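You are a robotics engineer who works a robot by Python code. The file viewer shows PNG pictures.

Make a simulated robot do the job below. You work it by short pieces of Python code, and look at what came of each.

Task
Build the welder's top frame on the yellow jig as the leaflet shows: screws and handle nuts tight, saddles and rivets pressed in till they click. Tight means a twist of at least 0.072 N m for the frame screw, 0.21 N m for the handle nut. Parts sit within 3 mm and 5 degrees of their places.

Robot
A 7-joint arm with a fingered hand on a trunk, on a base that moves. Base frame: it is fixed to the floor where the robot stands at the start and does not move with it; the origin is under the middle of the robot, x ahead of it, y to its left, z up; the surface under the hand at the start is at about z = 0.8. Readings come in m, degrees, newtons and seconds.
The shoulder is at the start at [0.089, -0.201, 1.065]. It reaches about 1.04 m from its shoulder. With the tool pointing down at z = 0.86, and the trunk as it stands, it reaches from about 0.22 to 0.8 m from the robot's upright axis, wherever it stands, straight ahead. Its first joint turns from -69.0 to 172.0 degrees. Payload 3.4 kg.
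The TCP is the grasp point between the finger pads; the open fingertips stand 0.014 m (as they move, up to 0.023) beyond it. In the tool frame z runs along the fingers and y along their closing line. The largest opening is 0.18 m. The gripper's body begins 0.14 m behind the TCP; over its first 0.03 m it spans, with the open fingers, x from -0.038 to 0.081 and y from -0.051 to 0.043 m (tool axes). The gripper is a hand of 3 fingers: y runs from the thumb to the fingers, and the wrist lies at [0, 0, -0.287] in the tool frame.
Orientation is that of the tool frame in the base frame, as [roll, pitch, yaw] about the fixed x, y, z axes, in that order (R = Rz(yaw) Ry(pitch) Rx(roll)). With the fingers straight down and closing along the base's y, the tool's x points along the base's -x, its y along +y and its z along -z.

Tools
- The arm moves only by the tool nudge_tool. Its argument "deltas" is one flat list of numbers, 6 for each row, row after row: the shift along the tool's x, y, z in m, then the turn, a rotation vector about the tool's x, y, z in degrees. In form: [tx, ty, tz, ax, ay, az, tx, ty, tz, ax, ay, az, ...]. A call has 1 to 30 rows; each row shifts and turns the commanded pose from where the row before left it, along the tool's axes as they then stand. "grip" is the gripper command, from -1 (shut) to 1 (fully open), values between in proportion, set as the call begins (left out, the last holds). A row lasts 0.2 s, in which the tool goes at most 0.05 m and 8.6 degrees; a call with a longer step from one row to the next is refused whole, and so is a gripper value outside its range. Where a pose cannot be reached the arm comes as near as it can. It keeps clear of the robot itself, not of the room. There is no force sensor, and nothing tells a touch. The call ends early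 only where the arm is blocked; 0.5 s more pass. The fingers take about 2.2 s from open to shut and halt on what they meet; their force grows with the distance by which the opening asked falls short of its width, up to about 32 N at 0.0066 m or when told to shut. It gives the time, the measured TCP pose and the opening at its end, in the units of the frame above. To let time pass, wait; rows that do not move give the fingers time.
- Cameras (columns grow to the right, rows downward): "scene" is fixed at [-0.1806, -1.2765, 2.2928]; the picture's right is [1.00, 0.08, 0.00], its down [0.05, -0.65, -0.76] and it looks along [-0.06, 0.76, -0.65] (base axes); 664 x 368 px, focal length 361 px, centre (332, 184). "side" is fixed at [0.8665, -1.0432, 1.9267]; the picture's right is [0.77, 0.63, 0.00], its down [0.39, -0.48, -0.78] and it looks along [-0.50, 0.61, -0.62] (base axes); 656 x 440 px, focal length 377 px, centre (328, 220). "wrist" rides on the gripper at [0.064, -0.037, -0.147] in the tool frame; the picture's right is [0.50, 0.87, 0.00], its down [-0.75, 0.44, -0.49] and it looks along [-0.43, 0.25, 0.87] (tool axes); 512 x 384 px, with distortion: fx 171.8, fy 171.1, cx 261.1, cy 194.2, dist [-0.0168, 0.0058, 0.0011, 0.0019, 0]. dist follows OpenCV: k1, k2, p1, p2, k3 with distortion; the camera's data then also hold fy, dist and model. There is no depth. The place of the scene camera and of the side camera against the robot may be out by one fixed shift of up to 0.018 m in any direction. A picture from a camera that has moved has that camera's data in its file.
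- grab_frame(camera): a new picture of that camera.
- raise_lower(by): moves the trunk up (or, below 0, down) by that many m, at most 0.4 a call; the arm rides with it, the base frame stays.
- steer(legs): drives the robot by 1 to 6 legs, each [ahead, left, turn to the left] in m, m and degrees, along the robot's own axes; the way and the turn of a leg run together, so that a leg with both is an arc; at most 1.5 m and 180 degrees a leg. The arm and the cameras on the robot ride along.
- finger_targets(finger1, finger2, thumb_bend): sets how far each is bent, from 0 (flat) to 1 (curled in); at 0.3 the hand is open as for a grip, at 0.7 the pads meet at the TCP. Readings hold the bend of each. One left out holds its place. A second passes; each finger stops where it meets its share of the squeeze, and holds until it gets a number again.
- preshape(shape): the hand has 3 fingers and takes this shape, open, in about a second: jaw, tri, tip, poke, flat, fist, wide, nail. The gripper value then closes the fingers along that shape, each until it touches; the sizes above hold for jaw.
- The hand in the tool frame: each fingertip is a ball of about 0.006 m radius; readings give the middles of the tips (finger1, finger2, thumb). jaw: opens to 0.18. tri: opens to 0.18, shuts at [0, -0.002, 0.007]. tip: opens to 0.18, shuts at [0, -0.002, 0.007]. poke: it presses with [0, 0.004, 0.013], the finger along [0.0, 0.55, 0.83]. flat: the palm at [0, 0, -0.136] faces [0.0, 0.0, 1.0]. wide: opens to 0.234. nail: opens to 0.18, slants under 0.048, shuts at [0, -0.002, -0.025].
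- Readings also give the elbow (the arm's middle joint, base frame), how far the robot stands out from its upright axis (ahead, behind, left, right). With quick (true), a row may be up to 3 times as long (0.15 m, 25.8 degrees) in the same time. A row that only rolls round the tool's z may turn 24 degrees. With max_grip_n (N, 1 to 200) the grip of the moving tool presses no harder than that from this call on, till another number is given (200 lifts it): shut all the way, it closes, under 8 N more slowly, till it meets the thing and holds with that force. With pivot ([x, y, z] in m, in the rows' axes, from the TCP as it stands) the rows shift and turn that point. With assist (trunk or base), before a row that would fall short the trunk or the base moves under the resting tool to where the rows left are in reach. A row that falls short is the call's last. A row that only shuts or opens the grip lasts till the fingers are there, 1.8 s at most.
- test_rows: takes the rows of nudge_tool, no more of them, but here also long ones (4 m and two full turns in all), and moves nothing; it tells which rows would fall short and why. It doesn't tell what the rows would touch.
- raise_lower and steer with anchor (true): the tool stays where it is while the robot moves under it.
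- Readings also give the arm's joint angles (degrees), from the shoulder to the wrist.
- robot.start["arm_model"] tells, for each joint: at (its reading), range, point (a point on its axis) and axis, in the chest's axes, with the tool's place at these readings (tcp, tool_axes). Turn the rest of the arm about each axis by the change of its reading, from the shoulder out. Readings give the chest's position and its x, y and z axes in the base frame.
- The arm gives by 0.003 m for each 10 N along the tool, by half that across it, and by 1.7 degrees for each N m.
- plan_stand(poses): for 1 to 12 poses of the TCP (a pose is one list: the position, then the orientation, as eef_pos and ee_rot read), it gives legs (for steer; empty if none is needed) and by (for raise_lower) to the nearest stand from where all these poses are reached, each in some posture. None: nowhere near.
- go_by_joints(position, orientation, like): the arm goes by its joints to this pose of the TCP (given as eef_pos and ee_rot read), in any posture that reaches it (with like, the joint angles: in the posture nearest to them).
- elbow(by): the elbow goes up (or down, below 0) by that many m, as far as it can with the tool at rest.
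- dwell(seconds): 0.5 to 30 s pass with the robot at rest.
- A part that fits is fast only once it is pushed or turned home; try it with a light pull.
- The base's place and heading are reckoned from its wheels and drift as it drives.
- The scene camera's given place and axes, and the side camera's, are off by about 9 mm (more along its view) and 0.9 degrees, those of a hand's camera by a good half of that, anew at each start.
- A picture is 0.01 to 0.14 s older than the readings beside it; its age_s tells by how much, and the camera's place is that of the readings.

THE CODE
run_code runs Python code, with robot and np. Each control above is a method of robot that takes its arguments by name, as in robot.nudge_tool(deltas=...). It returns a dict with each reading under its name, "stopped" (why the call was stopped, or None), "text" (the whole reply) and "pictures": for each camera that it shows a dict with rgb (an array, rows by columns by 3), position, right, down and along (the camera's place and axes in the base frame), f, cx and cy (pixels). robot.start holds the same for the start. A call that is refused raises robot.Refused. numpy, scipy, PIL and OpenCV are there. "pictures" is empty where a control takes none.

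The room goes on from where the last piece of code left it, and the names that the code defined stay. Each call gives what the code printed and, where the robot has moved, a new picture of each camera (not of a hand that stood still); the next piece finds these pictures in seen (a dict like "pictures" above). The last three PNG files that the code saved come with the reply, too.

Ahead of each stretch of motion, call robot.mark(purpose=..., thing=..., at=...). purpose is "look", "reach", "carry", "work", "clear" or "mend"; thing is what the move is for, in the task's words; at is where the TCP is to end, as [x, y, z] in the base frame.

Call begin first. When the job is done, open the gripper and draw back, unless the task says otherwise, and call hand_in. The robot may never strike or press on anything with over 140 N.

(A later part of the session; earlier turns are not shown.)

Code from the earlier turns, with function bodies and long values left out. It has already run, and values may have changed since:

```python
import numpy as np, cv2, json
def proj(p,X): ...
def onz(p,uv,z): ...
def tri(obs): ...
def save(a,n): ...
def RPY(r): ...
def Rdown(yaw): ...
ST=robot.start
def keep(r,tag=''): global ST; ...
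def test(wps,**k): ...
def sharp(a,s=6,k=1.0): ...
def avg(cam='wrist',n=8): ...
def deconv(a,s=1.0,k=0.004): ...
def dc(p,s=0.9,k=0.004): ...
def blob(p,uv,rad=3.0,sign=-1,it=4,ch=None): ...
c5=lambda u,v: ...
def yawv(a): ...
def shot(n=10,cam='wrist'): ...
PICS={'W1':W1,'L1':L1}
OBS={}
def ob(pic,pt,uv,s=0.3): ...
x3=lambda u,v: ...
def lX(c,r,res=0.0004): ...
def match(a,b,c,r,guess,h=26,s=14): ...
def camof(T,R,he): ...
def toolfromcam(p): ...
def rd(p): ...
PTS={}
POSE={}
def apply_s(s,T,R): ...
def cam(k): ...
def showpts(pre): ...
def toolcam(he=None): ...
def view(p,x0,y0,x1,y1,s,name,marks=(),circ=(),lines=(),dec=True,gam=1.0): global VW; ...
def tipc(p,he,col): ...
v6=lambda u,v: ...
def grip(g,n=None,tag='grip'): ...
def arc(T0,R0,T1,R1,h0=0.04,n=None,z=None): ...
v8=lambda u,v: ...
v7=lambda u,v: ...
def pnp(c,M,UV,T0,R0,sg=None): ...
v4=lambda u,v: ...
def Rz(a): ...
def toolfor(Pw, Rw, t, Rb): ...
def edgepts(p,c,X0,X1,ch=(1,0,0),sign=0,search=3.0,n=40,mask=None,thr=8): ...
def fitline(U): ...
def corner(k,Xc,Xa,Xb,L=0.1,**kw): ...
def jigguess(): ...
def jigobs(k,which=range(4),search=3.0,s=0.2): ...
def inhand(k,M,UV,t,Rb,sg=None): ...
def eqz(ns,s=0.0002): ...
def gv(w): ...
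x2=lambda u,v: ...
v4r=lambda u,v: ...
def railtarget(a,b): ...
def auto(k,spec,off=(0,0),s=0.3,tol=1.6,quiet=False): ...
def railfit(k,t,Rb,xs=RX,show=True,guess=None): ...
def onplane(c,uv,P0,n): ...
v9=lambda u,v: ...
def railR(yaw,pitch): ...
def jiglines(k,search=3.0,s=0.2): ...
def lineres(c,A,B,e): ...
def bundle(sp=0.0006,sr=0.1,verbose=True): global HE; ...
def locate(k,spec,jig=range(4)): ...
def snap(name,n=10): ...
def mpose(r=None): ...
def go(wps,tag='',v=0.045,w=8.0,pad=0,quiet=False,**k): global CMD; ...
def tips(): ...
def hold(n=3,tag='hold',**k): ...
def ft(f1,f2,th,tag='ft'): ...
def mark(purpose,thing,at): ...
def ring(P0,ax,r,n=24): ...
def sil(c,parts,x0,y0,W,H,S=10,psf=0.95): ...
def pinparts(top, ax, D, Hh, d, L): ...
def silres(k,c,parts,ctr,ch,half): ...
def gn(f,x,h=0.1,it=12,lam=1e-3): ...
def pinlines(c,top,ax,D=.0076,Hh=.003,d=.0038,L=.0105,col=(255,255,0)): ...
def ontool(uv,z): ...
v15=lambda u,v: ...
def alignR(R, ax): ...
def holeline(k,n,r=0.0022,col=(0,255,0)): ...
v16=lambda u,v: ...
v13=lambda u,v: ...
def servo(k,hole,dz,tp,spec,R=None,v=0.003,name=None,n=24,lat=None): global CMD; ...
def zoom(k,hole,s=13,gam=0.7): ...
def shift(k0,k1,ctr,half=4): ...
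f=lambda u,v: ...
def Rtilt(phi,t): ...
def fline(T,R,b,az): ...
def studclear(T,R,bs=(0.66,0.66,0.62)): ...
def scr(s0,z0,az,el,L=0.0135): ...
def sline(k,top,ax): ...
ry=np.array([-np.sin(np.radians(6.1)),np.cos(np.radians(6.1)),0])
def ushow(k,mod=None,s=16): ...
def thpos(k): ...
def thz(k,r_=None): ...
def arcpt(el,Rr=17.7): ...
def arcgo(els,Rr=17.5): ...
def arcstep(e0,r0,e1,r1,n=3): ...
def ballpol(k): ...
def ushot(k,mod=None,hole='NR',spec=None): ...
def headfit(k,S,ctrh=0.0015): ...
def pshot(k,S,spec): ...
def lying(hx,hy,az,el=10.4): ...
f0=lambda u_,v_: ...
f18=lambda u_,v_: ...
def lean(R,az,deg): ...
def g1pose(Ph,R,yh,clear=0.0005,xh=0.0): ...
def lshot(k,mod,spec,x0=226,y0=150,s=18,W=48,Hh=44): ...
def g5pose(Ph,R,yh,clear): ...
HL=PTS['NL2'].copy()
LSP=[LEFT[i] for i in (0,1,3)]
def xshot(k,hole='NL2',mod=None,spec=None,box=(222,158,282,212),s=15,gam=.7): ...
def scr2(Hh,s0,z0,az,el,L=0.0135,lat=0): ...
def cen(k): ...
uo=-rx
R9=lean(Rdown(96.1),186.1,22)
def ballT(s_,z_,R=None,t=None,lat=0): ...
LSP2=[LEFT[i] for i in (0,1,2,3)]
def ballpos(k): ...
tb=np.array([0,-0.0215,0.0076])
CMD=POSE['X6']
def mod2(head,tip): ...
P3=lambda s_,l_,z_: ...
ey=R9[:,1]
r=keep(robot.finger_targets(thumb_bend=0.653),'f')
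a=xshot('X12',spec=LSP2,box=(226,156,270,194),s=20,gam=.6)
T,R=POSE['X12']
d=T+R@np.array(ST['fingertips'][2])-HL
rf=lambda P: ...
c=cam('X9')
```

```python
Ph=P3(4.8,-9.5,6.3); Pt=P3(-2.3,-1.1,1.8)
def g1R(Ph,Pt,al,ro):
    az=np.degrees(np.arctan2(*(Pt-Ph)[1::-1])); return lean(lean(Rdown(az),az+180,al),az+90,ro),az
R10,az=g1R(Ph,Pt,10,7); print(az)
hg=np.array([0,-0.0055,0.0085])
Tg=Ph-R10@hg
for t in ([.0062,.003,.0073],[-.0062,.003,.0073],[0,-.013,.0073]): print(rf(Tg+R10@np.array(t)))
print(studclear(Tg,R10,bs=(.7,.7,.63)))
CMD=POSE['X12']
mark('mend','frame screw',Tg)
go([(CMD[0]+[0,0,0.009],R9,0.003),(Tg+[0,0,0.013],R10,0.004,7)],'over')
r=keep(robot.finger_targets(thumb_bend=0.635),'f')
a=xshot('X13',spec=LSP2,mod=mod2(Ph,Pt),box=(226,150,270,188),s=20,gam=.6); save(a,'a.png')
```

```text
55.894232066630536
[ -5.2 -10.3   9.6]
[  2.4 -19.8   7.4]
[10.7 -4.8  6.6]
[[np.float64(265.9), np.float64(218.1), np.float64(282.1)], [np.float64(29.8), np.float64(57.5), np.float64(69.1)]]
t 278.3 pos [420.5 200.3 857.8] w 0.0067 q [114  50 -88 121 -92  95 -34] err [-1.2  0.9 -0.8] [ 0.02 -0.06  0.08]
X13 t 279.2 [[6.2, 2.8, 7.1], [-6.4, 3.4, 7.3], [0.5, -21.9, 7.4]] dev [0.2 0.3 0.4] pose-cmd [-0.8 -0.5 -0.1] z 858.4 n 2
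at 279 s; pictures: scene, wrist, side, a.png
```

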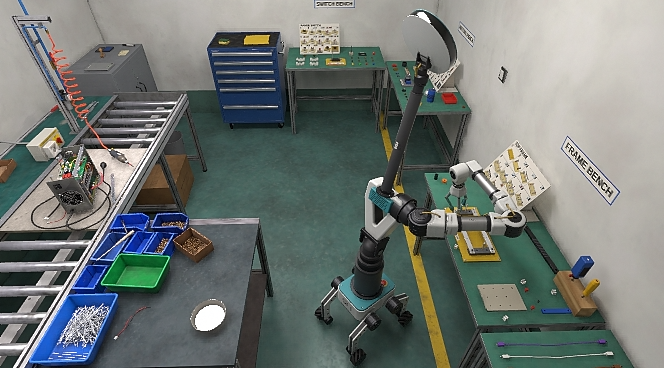

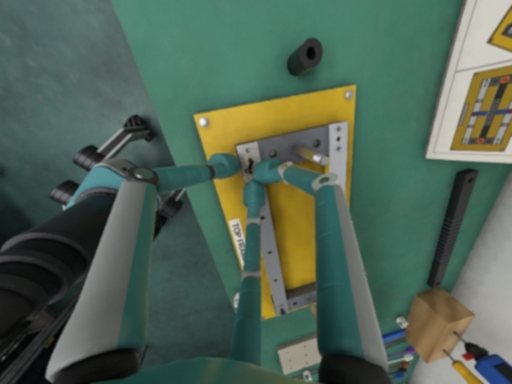

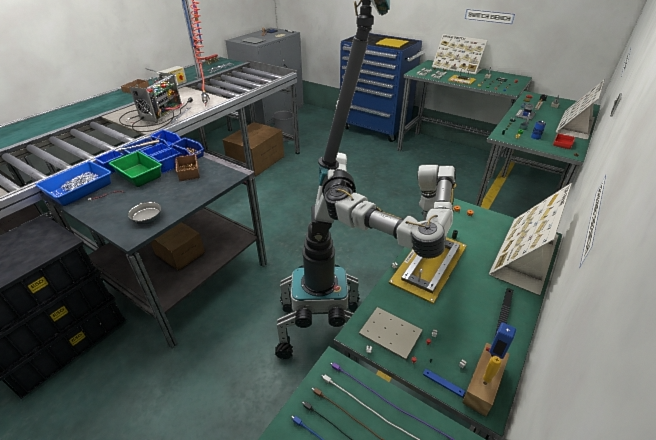

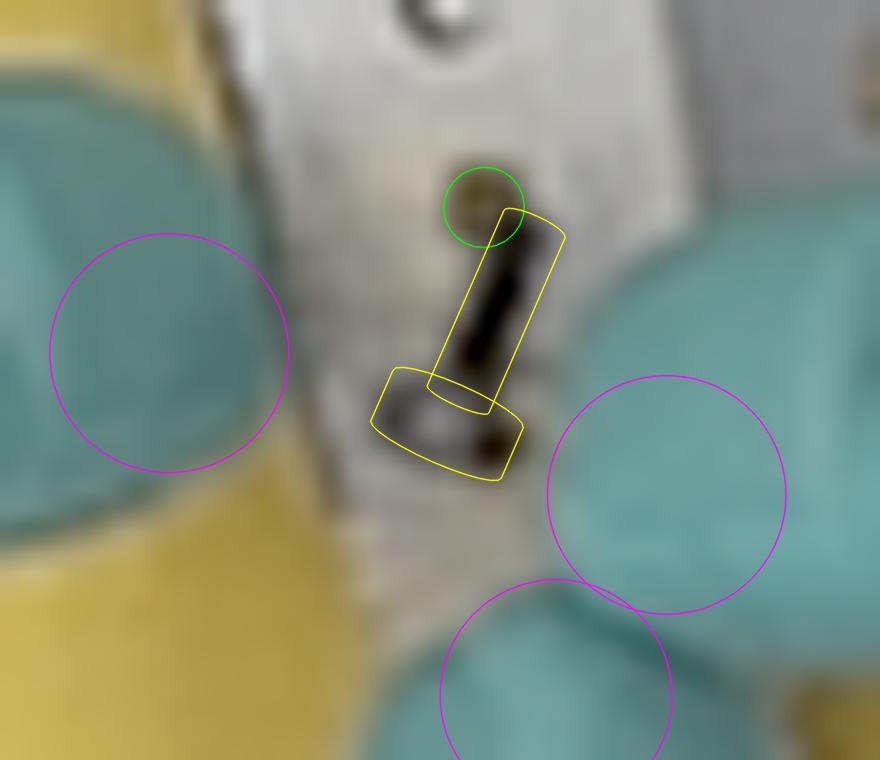

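```python
u12=np.array([226+358.5/20-.5,156+472.5/20-.5]); u13=VW(446,426)
X,e=tri([(cam('X12'),u12),(cam('X13'),u13)]); print(rf(X),e)
X2,e=tri([(cam('X12'),np.array([226+525.5/20-.5,156+335.5/20-.5])),(cam('X13'),VW(532,222))]); print(rf(X2),e)
c=cam('X13'); print((proj(c,P3(0.3,-10.6,3.5))-[226,150]+.5)*20,(proj(c,P3(0.3,11.4,3.5))-[226,150]+.5)*20)
for z in (4,6,8): print(rf(onz(cam('X12'),u12,HL[2]+z*1e-3)),rf(onz(c,u13,HL[2]+z*1e-3)))
view(PICS['X13'],238,144,262,178,24,'a.png',gam=.8)
```

```text
[ 4.8 -9.6  6.3] [array([-0.,  0.]), array([ 0. , -0.1])]
[-2.2 -0.9  1.9] [array([ 0. , -0.1]), array([-0. ,  0.1])]
[525.31753793 411.10668516] [443.39238442  12.22942314]
[  3.6 -10.6   4. ] [  4.7 -10.3   4. ]
[ 4.7 -9.6  6. ] [ 4.8 -9.7  6. ]
[ 5.8 -8.6  8. ] [ 5.  -9.1  8. ]
at 279 s; pictures: a.png
```

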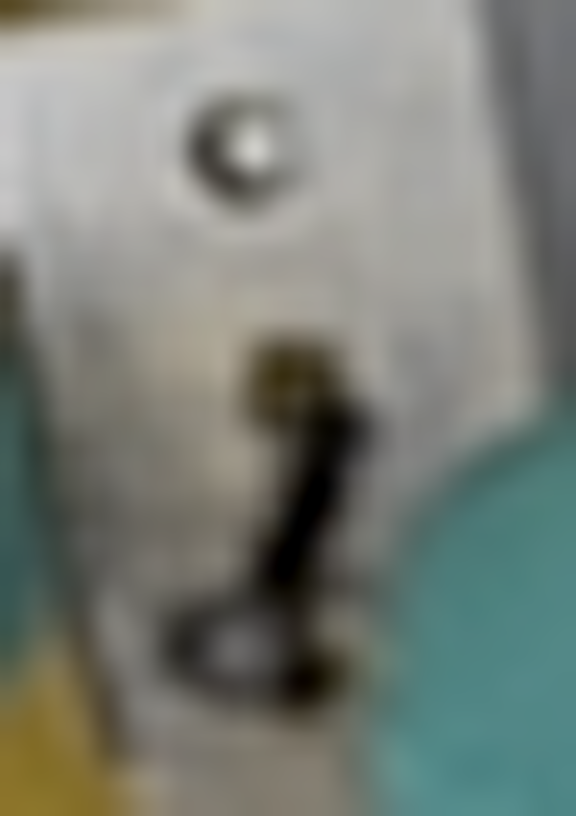

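```python
Ph=X.copy(); Pt=X2.copy()
hg=np.array([0,-0.0056,0.0082]); Tg=Ph-R10@hg
for t in ([.0062,.003,.0073],[-.0062,.003,.0073],[0,-.0135,.0073],[0,-.022,.0073]): print(rf(Tg+R10@np.array(t)))
CMD=POSE['X13']
go([(Tg+[0,0,0.005],R10,0.004),(Tg,R10,0.002)],'down',max_grip_n=4)
a=xshot('X14',spec=LSP2,mod=mod2(Ph,Pt),box=(226,154,270,192),s=20,gam=.6); save(a,'a.png')
T,R=POSE['X14']; print('head in tool',np.round(R.T@(Ph-T)*1e3,1))
for t in ([.0062,.003,.0073],[-.0062,.003,.0073],[0,-.0135,.0073],[0,-.022,.0073]): print(rf(T+R@np.array(t)))
```

```text
[ -5.3 -10.4   9.3]
[  2.3 -19.9   7.1]
[11.  -4.5  6.2]
[17.4  0.9  5.1]
t 281.0 pos [422.9 198.9 845. ] w 0.0112 q [112  50 -89 122 -93  94 -34] err [ 1.1 -0.5 -0.2] [ 0.11 -0.11  0.18]
X14 t 281.0 [[6.2, 2.8, 7.1], [-6.4, 3.4, 7.3], [0.5, -21.9, 7.4]] dev [-0.1  0.2  0.1] pose-cmd [-0.1 -0.5  0.1] z 845.3 n 1
head in tool [ 0.5 -5.8  8.3]
[ -5.2 -10.9   9.4]
[  2.5 -20.4   7.2]
[11.2 -5.1  6.3]
[17.6  0.4  5.2]
at 281 s; pictures: scene, wrist, side, a.png
```

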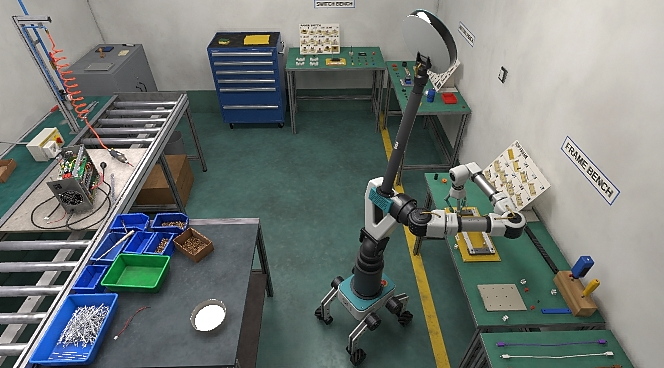

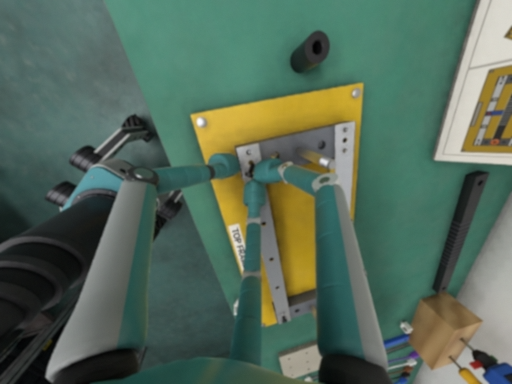

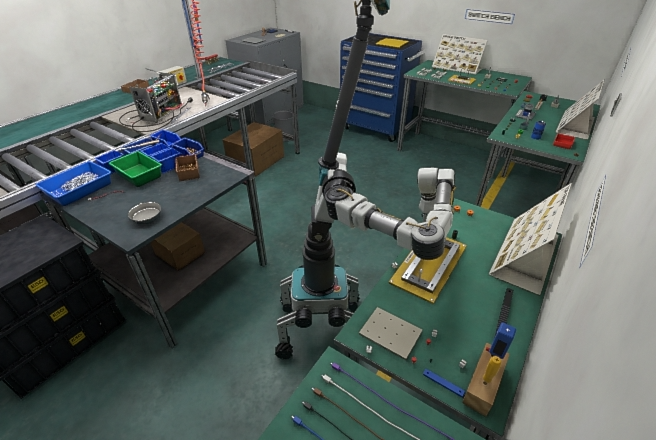

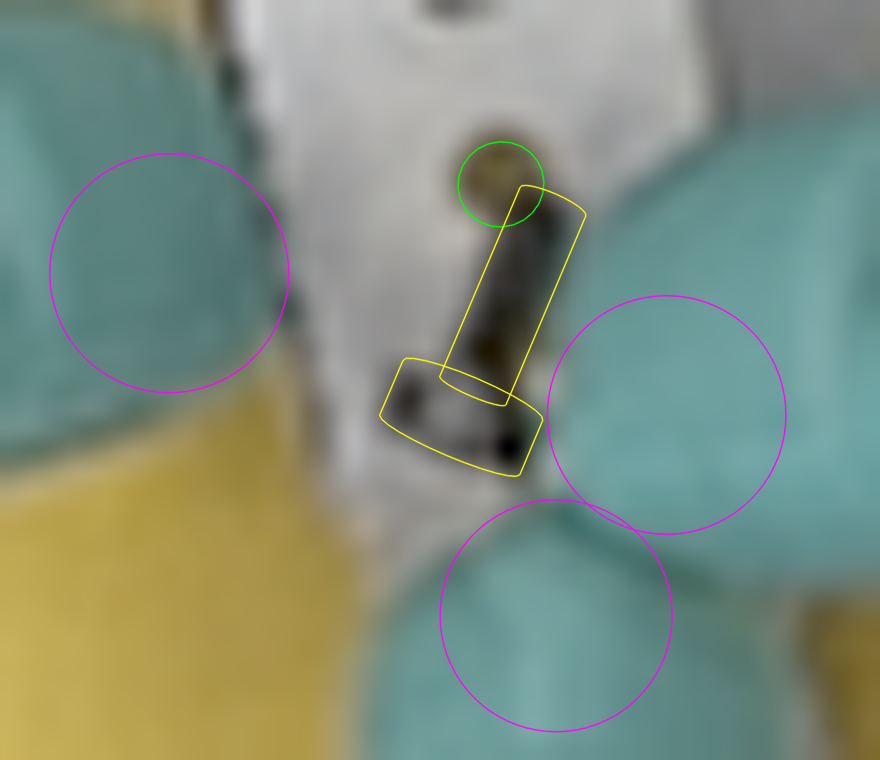

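```python
import inspect
a=xshot('X15',mod=mod2(Ph,Pt),box=(215,150,290,215),s=12)
b=view(PICS['X15'],215,150,290,215,12,None,gam=.7)
save(np.hstack([a,b]),'a.png')
save(cv2.resize(PICS['X15']['rgb'],None,fx=2,fy=2,interpolation=cv2.INTER_CUBIC),'b.png')
T,R=POSE['X15']
print(np.round(R.T@(Ph-T)*1e3,1),np.round(R.T@(Pt-T)*1e3,1))
for t in ST['fingertips']: print(rf(T+R@np.array(t)))
print(rf(Ph),rf(Pt)); print(np.round(R,3))
```

```text
X15 t 281.0 [[6.2, 2.8, 7.1], [-6.4, 3.4, 7.3], [0.5, -21.9, 7.4]] dev [-0.1  0.2  0.1] pose-cmd [-0.1 -0.6  0.1] z 845.3 n 2
[ 0.5 -5.8  8.4] [10.7 -6.5 14.6]
[ -5.  -10.8   9.6]
[  2.3 -20.8   7.2]
[17.2  0.7  5.3]
[ 4.8 -9.6  6.3] [-2.2 -0.9  1.9]
[[ 0.532  0.823  0.198]
 [ 0.829 -0.554  0.079]
 [ 0.175  0.122 -0.977]]
at 281 s; pictures: a.png, b.png
```

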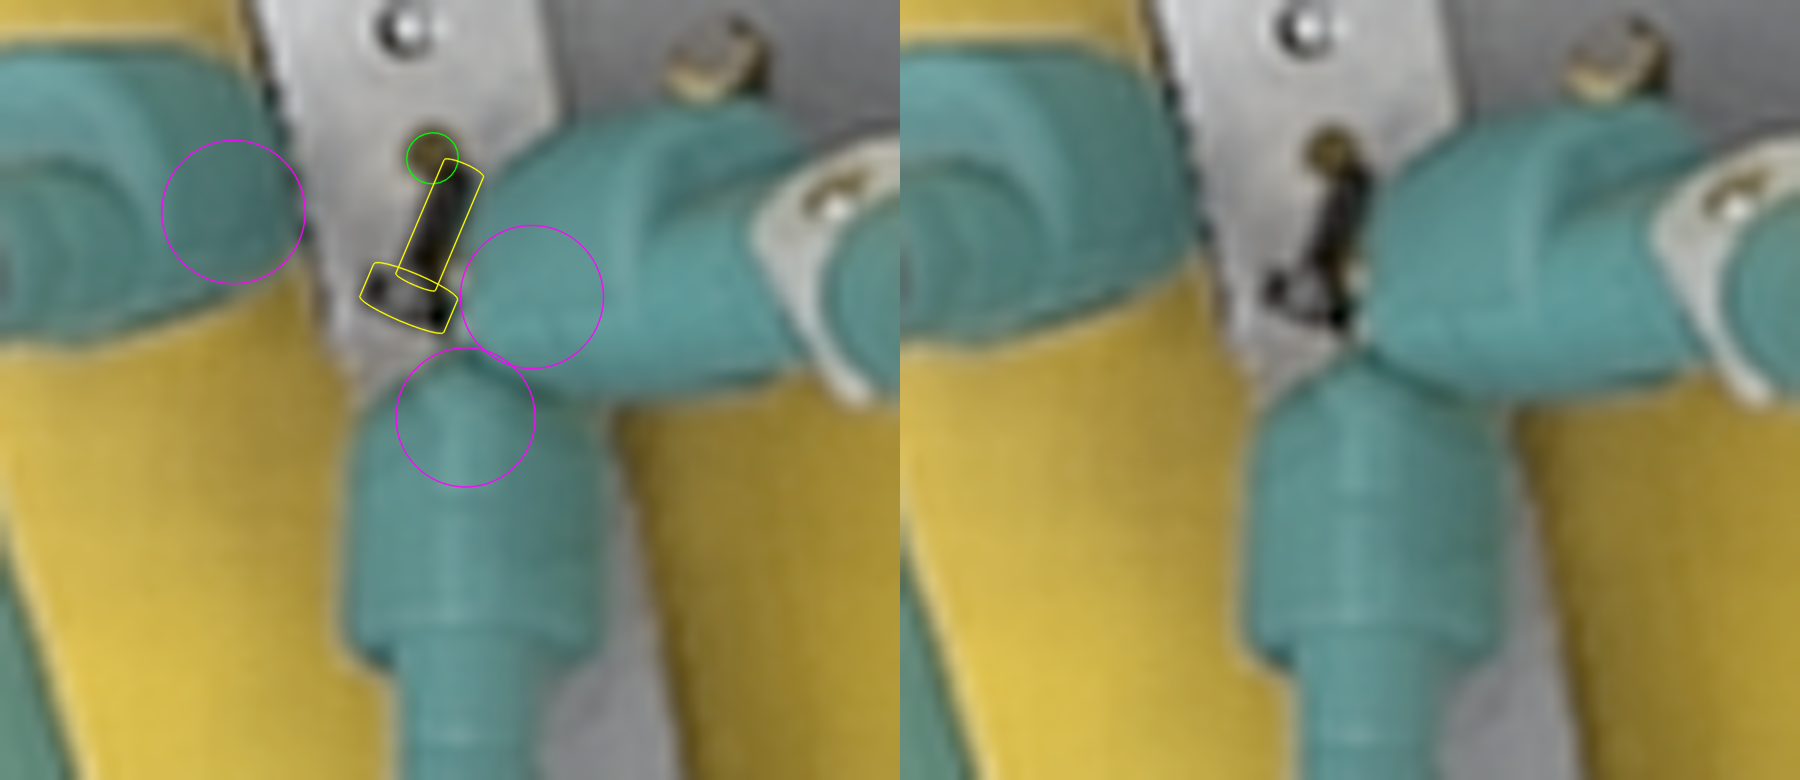

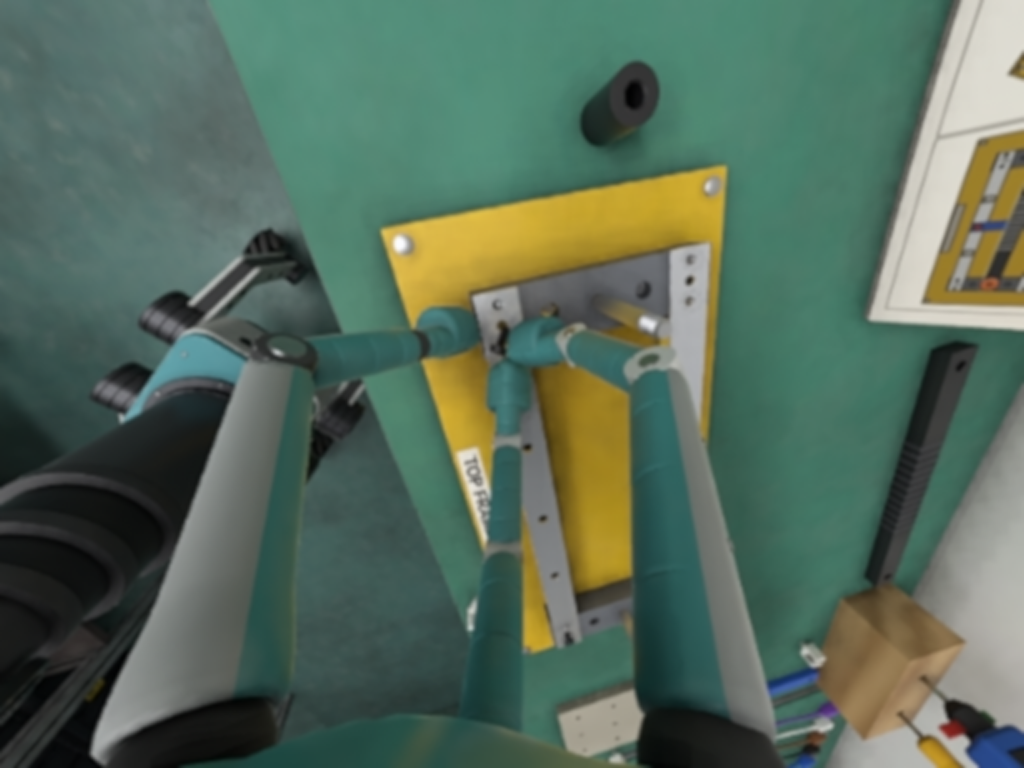

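```python
CMD=POSE['X15']; T,R=CMD
d=-R[:,1].copy(); d[2]=0; d/=np.linalg.norm(d)
T1=T+d*0.0018+[0,0,0.0003]
mark('mend','frame screw',T1)
go([(T1,R,0.002)],'X16',max_grip_n=4)
a=xshot('X16',mod=mod2(Ph,Pt),box=(222,155,282,205),s=14)
b=view(PICS['X16'],222,155,282,205,14,None,gam=.7)
save(np.hstack([a,b]),'a.png')
T,R=POSE['X16']
print(np.round(R.T@(Ph-T)*1e3,1),np.round(R.T@(Pt-T)*1e3,1))
for t in ST['fingertips']: print(rf(T+R@np.array(t)))
```

```text
t 282.0 pos [421.1 201.8 844.8] w 0.0111 q [112  50 -89 122 -93  95 -34] err [ 0.9  1.9 -0.9] [ 0.01 -0.02  0.01]
X16 t 282.0 [[6.2, 2.8, 7.1], [-7.2, 3.0, 6.9], [0.5, -21.9, 7.4]] dev [-0.3 -1.   0.1] pose-cmd [ 0.2  0.5 -0.3] z 845.3 n 1
[-0.1 -3.9  8.5] [10.1 -4.6 14.7]
[-3.9 -9.1  9.6]
[  4.3 -19.5   7.4]
[18.4  2.3  5.2]
at 282 s; pictures: scene, wrist, side, a.png
```

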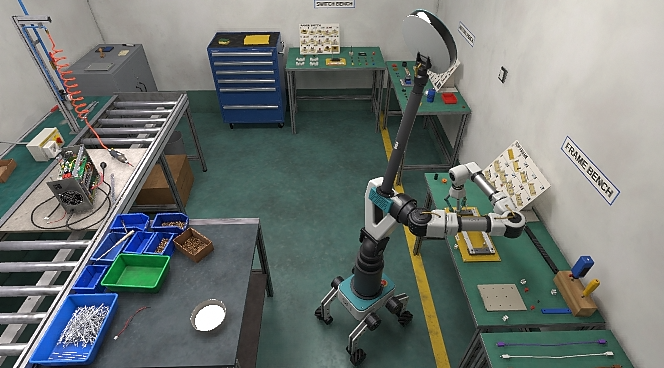

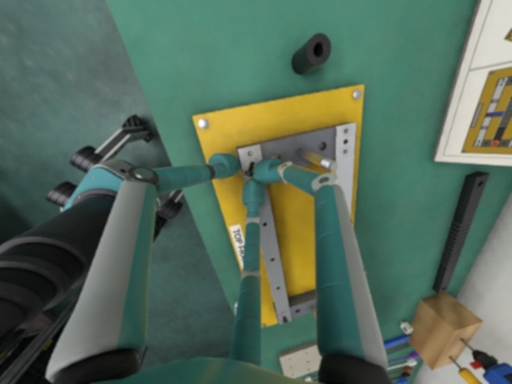

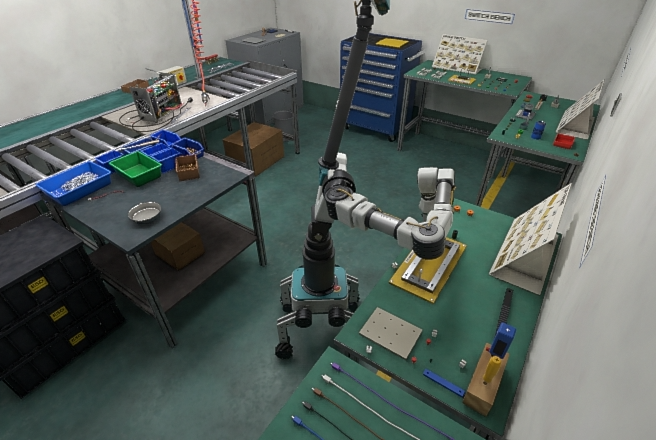

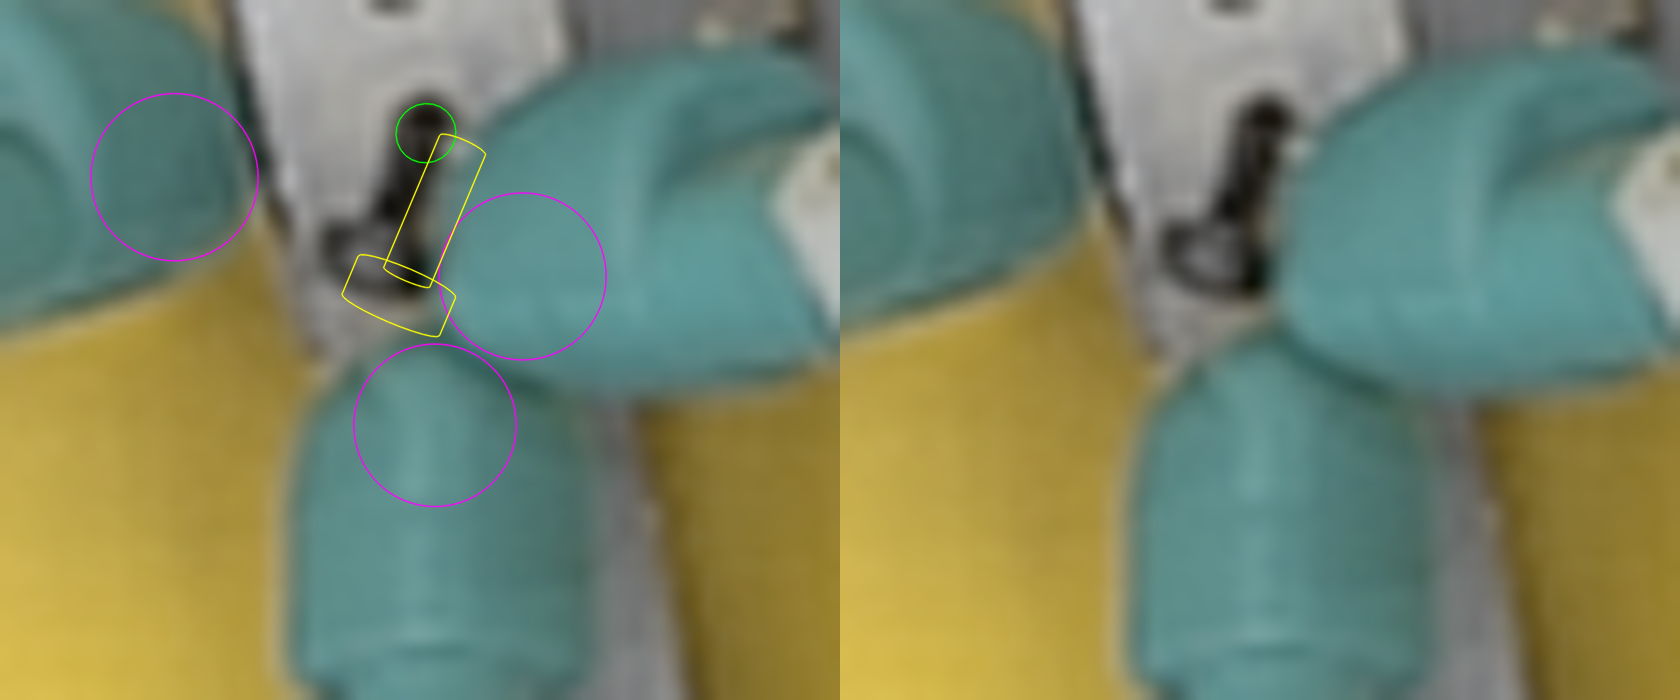

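```python
p=avg('wrist',48); 
a=view(p,236,152,268,184,26,None,gam=.55)
b=view(PICS['X15'],236,152,268,184,26,None,gam=.55)
save(np.hstack([a,b]),'a.png')
print(LSP); print([ (o[1],np.round(o[2],1)) for o in OBS if o[0]=='X16'])
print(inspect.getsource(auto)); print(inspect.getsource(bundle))
print(list(PTS.keys()))
```

```text
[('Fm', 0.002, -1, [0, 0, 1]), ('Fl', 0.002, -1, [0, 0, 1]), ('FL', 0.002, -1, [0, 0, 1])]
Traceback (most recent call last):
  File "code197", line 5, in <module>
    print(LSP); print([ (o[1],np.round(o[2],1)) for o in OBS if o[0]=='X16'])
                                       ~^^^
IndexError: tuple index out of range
at 282 s; pictures: a.png
```

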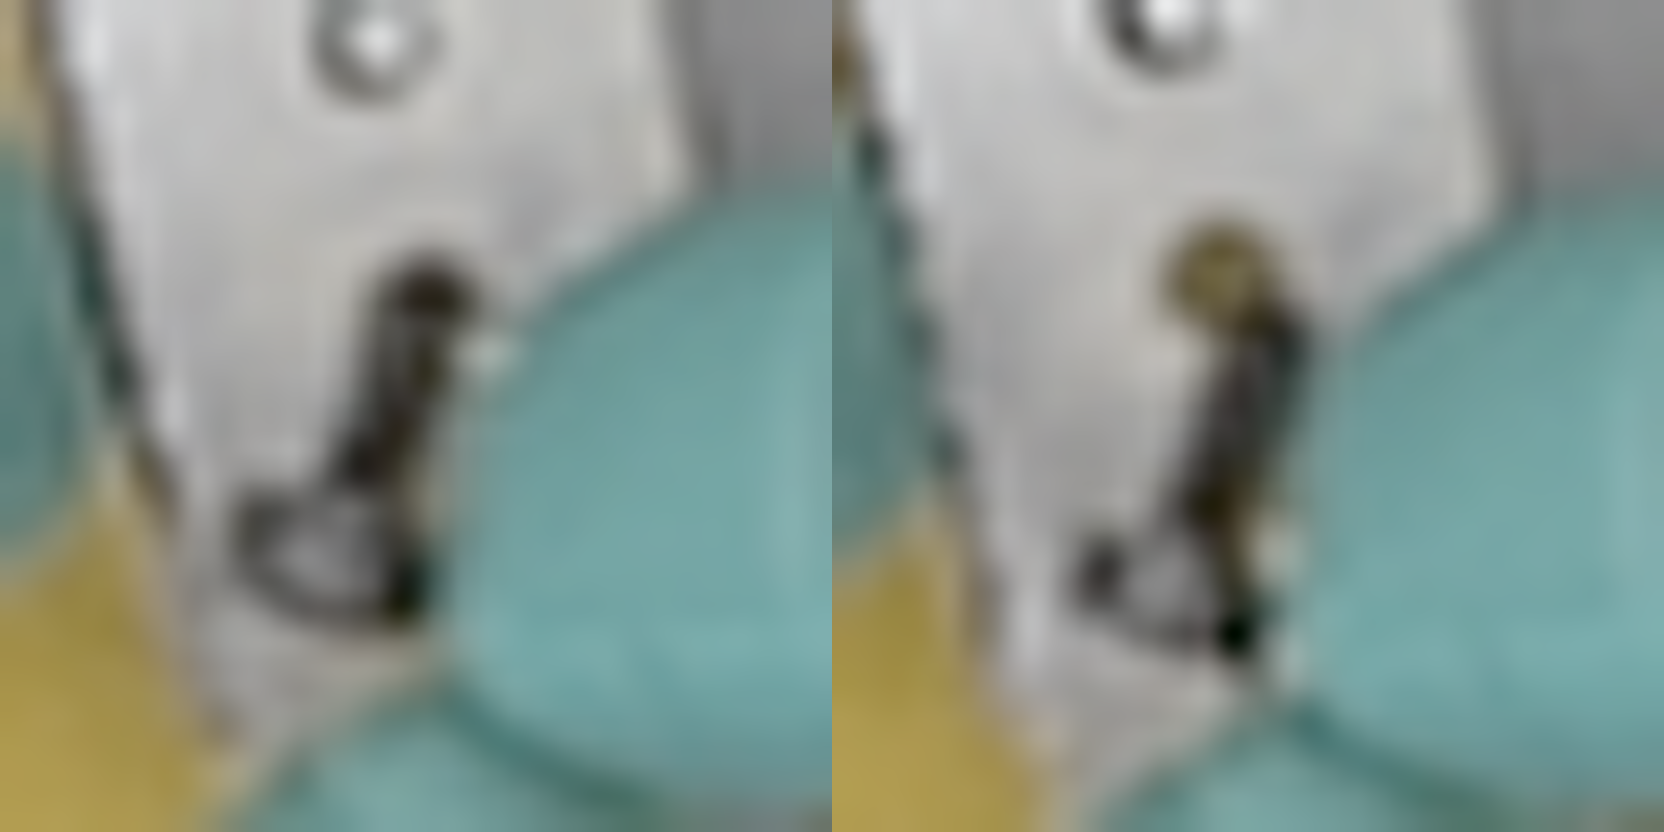

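```python
print(list(PTS.keys()))
V=lambda u,v:np.array([236+(u+.5)/26-.5,152+(v+.5)/26-.5])
c=cam('X16'); c15=cam('X15')
print('hole15',rf(onz(c15,V(390,280),HL[2])),'dowel15',rf(onz(c15,V(328,12),HL[2]+.002)))
print('dowel16',rf(onz(c,V(375,38),HL[2]+.002)))
for z in (3.9,5,6.3):
    h=onz(c,V(335,555),HL[2]+z*1e-3); T,R=POSE['X16']; print(z,rf(h),np.round(R.T@(h-T)*1e3,1), 'old',rf(onz(c15,V(338,597),HL[2]+z*1e-3)))
for z in (0,1,1.9):
    print(z,rf(onz(c,V(432,272),HL[2]+z*1e-3)),'old',rf(onz(c15,V(443,315),HL[2]+z*1e-3)))
```

```text
['A0', 'A1', 'A3', 'B0', 'R0', 'R1', 'Astud', 'N0', 'N1', 'S0', 'PLf', 'PLn', 'JLf', 'JLn', 'lf712_380', 'lf868_610', 'lf628_558', 'lf368_580', 'lf330_520', 'lf535_292', 'lf860_505', 'lf240_605', 'lf232_200', 'lf885_355', 'lf1022_392', 'lf1052_290', 'lf838_288', 'lf897_130', 'lf508_612', 'lf535_520', 'lf1040_610', 'lf85_110', 'lf1015_505', 'B1', 'B2', 'B3', 'R2', 'JcLn', 'JcLf', 'JcRn', 'JcRf', 'PRn', 'PRf', 'Q0', 'Q1', 'Q2', 'Q4', 'S1', 'Tc', 'LfBL', 'C0', 'C1', 'Cstud', 'Q3', 'Q5', 'C3', 'C2', 'U0', 'U1', 'U2', 'U3', 'U4', 'U5', 'U6', 'U7', 'U8', 'D3', 'D0', 'Dstud', 'Dfo', 'Dfi', 'Dno', 'Dni', 'H0', 'Cno', 'Cni', 'Cfo', 'Cfi', 'D2', 'D1', 'Fr', 'Fm', 'Fl', 'NR', 'Nr', 'Nm', 'Nl', 'NL', 'h0', 'h1', 'h2', 'h3', 'h4', 'h5', 'h6', 'h7', 'h8', 's0', 's1', 's2', 's3', 'h9', 'FR', 'FL', 'Nm2', 'Nr2', 'NL2', 'Nl2']
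hole15 [-0.1  0.5  0. ] dowel15 [ 0.4 11.5  2. ]
dowel16 [-0.1 11.8  2. ]
3.9 [ 5.7 -7.1  3.9] [ 0.9 -6.4 10.8] old [  4.8 -10.4   3.9]
5 [ 5.7 -6.7  5. ] [ 1.3 -6.6  9.7] old [  4.8 -10.1   5. ]
6.3 [ 5.8 -6.3  6.3] [ 1.8 -6.7  8.4] old [ 4.9 -9.6  6.3]
0 [-0.6  2.1  0. ] old [-1.8 -1.4  0. ]
1 [-0.5  2.3  1. ] old [-1.7 -1.1  1. ]
1.9 [-0.4  2.5  1.9] old [-1.7 -0.9  1.9]
at 282 s; pictures: none, as the robot has not moved
```

```python
print(tb,np.round(R9,3))
Ph=P3(5.75,-7.5,4.0); Pt=P3(-0.4,1.7,0.8)
ah=(Pt-Ph); ah[2]=0; ah/=np.linalg.norm(ah); azs=np.degrees(np.arctan2(ah[1],ah[0])); print(azs)
O=HL+ah*0.0022+[0,0,-0.0004]
def arcP(rad,ang,lat=0): return O-ah*rad*1e-3*np.cos(np.radians(ang))+np.array([0,0,rad*1e-3*np.sin(np.radians(ang))])+np.cross([0,0,1],ah)*lat*1e-3
for yaw in (125,132,140):
  for ln,ang in ((15,25),(8,50),(0,75)):
    R=lean(Rdown(yaw),azs+180,ln); T=arcP(19,ang)-R@tb
    print(yaw,ln,ang,studclear(T,R,(0.6,0.6,0.68)))
```

```text
[ 0.     -0.0215  0.0076] [[-0.106  0.922  0.372]
 [ 0.994  0.099  0.04 ]
 [-0.     0.375 -0.927]]
62.33813328915594
125 15 25 [[np.float64(299.8), np.float64(221.4), np.float64(249.2)], [np.float64(47.6), np.float64(25.9), np.float64(51.5)]]
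125 8 50 [[np.float64(305.2), np.float64(234.9), np.float64(258.2)], [np.float64(47.5), np.float64(20.5), np.float64(48.0)]]
125 0 75 [[np.float64(311.1), np.float64(251.1), np.float64(269.8)], [np.float64(48.5), np.float64(12.4), np.float64(43.6)]]
132 15 25 [[np.float64(302.9), np.float64(230.6), np.float64(245.3)], [np.float64(52.9), np.float64(22.2), np.float64(52.0)]]
132 8 50 [[np.float64(307.9), np.float64(244.3), np.float64(254.1)], [np.float64(52.7), np.float64(16.0), np.float64(48.6)]]
132 0 75 [[np.float64(313.7), np.float64(260.2), np.float64(266.1)], [np.float64(53.4), np.float64(6.9), np.float64(44.4)]]
140 15 25 [[np.float64(305.6), np.float64(241.4), np.float64(240.7)], [np.float64(58.8), np.float64(17.8), np.float64(52.9)]]
140 8 50 [[np.float64(310.4), np.float64(255.1), np.float64(249.6)], [np.float64(58.4), np.float64(10.0), np.float64(49.5)]]
140 0 75 [[np.float64(316.1), np.float64(270.3), np.float64(261.7)], [np.float64(58.8), np.float64(0.3), np.float64(45.4)]]
at 282 s; pictures: none, as the robot has not moved
```

```python
tb2=np.array([0.0003,-0.0125,0.0075])
for yaw in (115,122,130):
  for ln,ang in ((18,25),(10,50),(2,75)):
    R=lean(Rdown(yaw),azs+180,ln); T=arcP(19,ang)-R@tb2
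    print(yaw,ln,ang,np.array(studclear(T,R,(0.63,0.63,0.67))[1]),[rf(T+R@np.array(t)).tolist() for t in ([.019,.011,.007],[-.019,.011,.007])])
CMD=POSE['X16']; T0,R0=CMD
R11=lean(Rdown(122),azs+180,18)
T1=T0+R0[:,1]*0.0012+[0,0,0.012]; T2=arcP(26,45)-R11@tb2+[0,0,0.004]
test([(T1,R0,0.006),(T2,R11,0.02,8)])
```

```text
115 18 25 [45.8 40.7 62. ] [[-6.9, 11.5, 17.4], [-19.9, -23.5, 10.3]]
115 10 50 [43.9 35.7 58.4] [[-10.3, 16.5, 19.9], [-22.8, -19.1, 15.9]]
115 2 75 [42.6 27.9 53.5] [[-14.6, 23.0, 19.5], [-27.0, -12.9, 18.7]]
122 18 25 [49.3 37.9 62. ] [[-3.7, 13.3, 17.3], [-20.9, -20.1, 11.4]]
122 10 50 [47.5 32.5 58.4] [[-7.1, 18.3, 19.8], [-23.9, -15.6, 16.5]]
122 2 75 [46.3 23.3 53.5] [[-11.4, 24.8, 19.5], [-28.0, -9.4, 18.8]]
130 18 25 [53.4 35.  61.9] [[0.1, 14.8, 17.0], [-21.4, -16.1, 12.6]]
130 10 50 [51.6 28.1 58.3] [[-3.2, 19.9, 19.7], [-24.5, -11.5, 17.1]]
130 2 75 [50.4 17.4 53.5] [[-7.5, 26.3, 19.5], [-28.7, -5.2, 19.0]]
12 rows: every row is in reach
fingertips at the last pose, as now bent (base frame): [[0.425, 0.205, 0.857], [0.431, 0.195, 0.856], [0.408, 0.188, 0.849]]
at 282 s; pictures: scene, wrist, side
```

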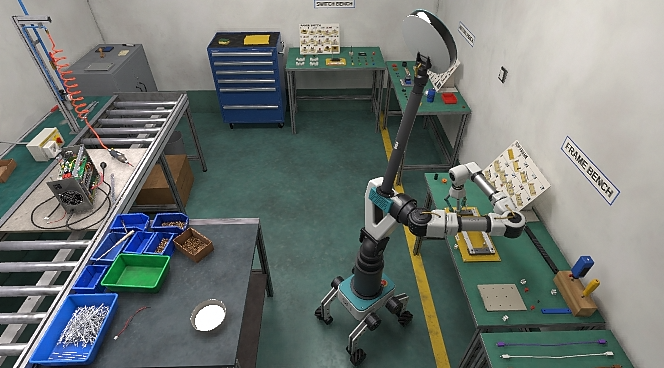

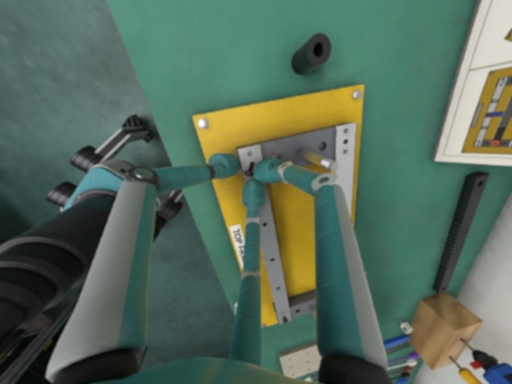

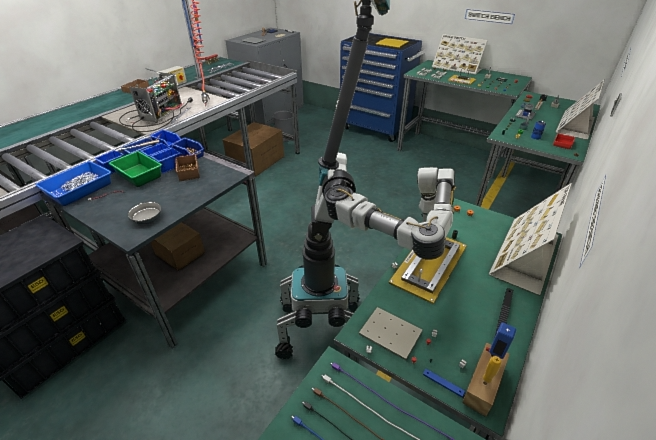

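```python
R11=lean(Rdown(130),azs+180,18)
T2=arcP(27,45)-R11@tb2+[0,0,0.002]
mark('mend','frame screw',T2)
go([(T1,R0,0.005),(T2,R11,0.02,8)],'X17',max_grip_n=8)
ft(0.63,0.63,0.672)
a=xshot('X17',mod=mod2(Ph,Pt),box=(225,140,295,200),s=12)
b=view(PICS['X17'],225,140,295,200,12,None,gam=.7)
save(np.hstack([a,b]),'a.png')
T,R=POSE['X17']
for t in ST['fingertips']: print(rf(T+R@np.array(t)))
```

```text
t 285.2 pos [423.  203.4 862.4] w 0.0112 q [ 112   60  -86  126  -93   84 -111] err [-0.2 -0.   0.8] [ 0.05 -0.16 -0.2 ]
t 286.5 None w 0.0159 bend [0.63, 0.63, 0.67] tips [[18.5, 11.0, 6.6], [-18.3, 10.2, 6.9], [0.8, -13.4, 8.7]] err [-0.  -0.2  0.7]
X17 t 286.5 [[18.5, 11.0, 6.6], [-18.3, 10.2, 6.9], [0.8, -13.4, 8.7]] dev [ 0.5 -0.2 -0.1] pose-cmd [ 0.6 -0.   0.3] z 861.9 n 2
[ 0.3 12.7 30.7]
[-19.9 -17.7  25.9]
[  9.6 -13.9  19.7]
at 287 s; pictures: scene, wrist, side, a.png
```

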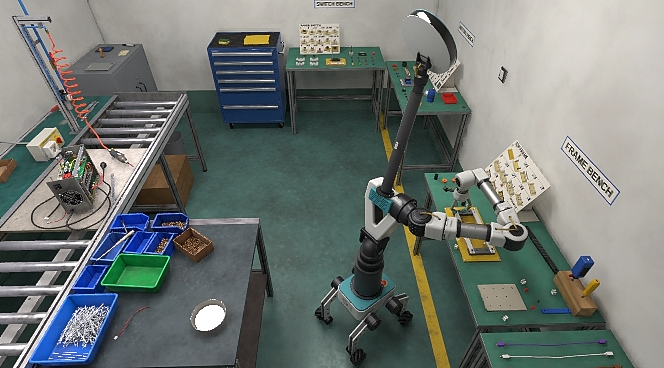

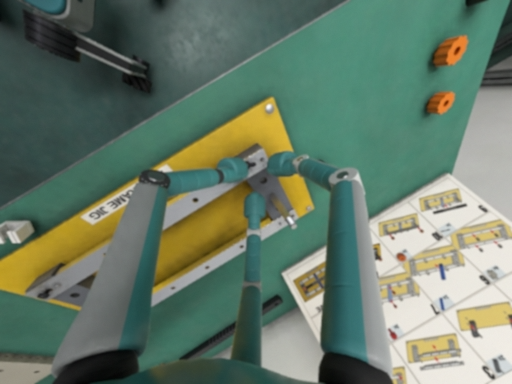

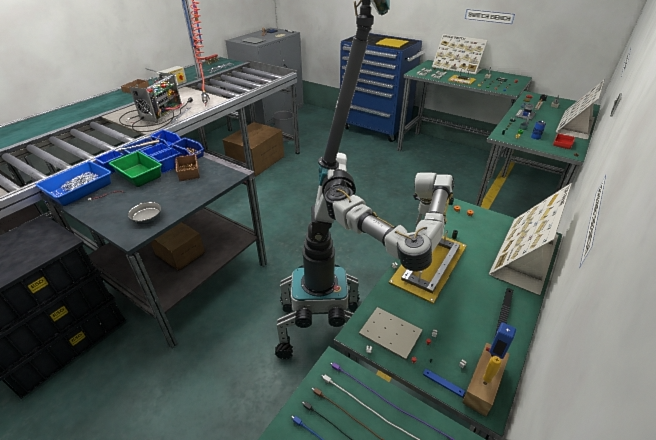

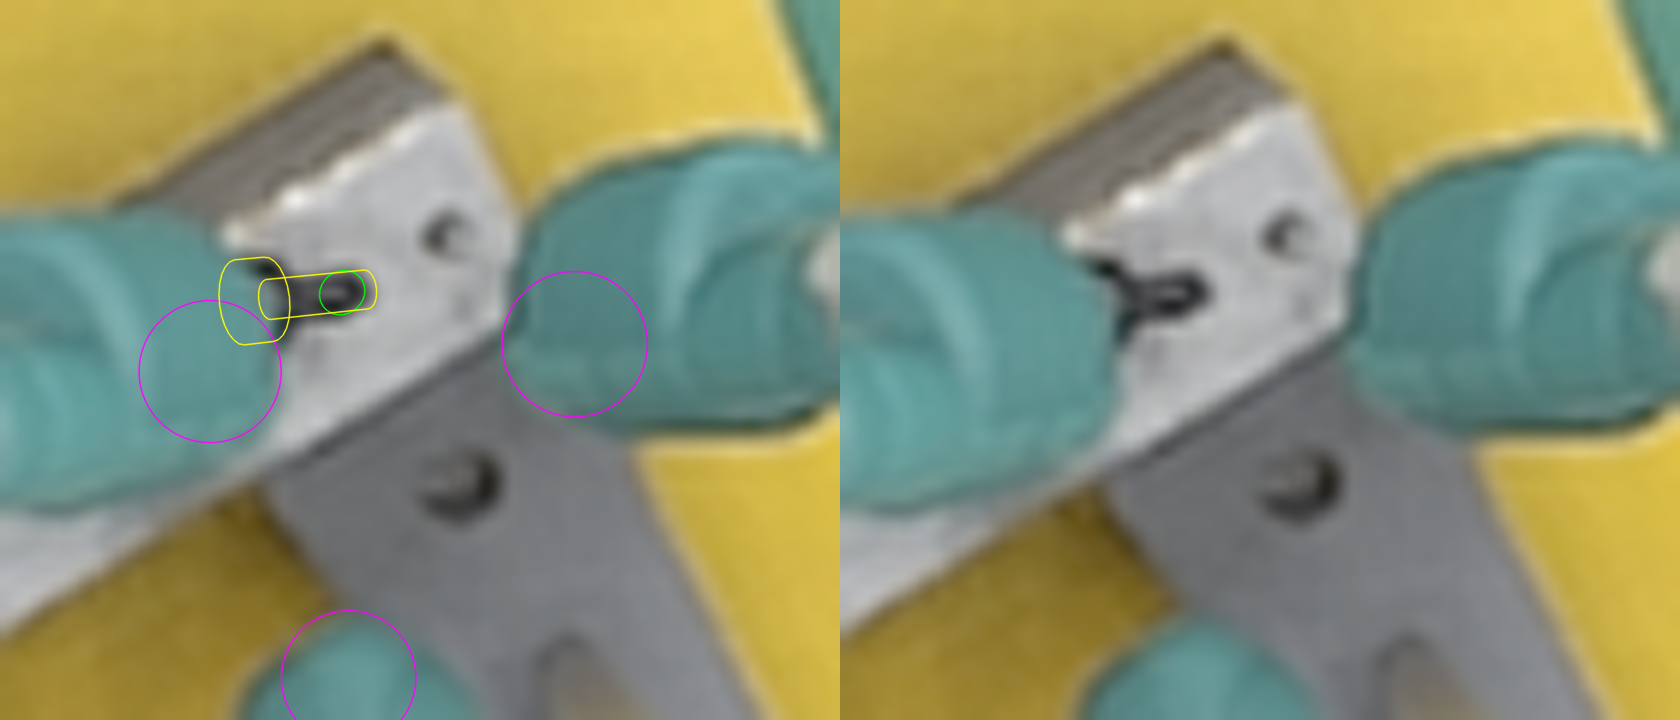

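```python
tb2=np.array(ST['fingertips'][2])
def arcT(rad,ang,ln,lat=0,yaw=130):
    R=lean(Rdown(yaw),azs+180,ln); return arcP(rad,ang,lat)-R@tb2,R
def ballarc(k):
    T,R=POSE[k]; P=T+R@np.array(PICS[k]['rd']['fingertips'][2]); d=(P-O)*1e3; x=-d@ah; l=d@np.cross([0,0,1],ah)
    P0=T+R@tb2; d0=(P0-O)*1e3; x0=-d0@ah
    print('ball rad %.1f ang %.1f lat %.1f z %.1f | nominal rad %.1f ang %.1f'%(np.hypot(x,d[2]),np.degrees(np.arctan2(d[2],x)),l,(P-HL)[2]*1e3,np.hypot(x0,d0[2]),np.degrees(np.arctan2(d0[2],x0))))
def modang(th,ins=0):
    ax=ah*np.cos(np.radians(th))-np.array([0,0,1])*np.sin(np.radians(th)); up=ah*np.sin(np.radians(th))+np.array([0,0,1])*np.cos(np.radians(th))
    tip=O+up*0.0014+ax*ins*1e-3
    return tip-ax*0.0135,ax
def two(k,mod,box=(228,148,288,198),s=14,hole='NL2',spec=None):
    a=xshot(k,hole=hole,mod=mod,box=box,s=s,spec=spec); b=view(PICS[k],*box,s,None,gam=.7); save(np.hstack([a,b]),'a.png')
CMD=POSE['X17']
A_=arcT(24.5,24,18); B_=arcT(22,22.2,18)
mark('mend','frame screw',B_[0])
go([(*A_,0.005),(*B_,0.002)],'X18')
two('X18',modang(16)); ballarc('X18')
```

```text
t 287.9 pos [422.2 203.  850.5] w 0.0162 q [ 111   60  -87  127  -94   84 -110] err [-1.2  0.9  0.3] [ 0.05 -0.16 -0.2 ]
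X18 t 287.9 [[18.5, 11.0, 6.6], [-18.3, 10.2, 6.9], [0.8, -13.4, 8.7]] dev [ 0.3 -0.7 -0.4] pose-cmd [-0.8 -0.2  0.1] z 850.2 n 2
ball rad 22.5 ang 21.8 lat 0.7 z 8.0 | nominal rad 22.5 ang 21.8
at 288 s; pictures: scene, wrist, side, a.png
```

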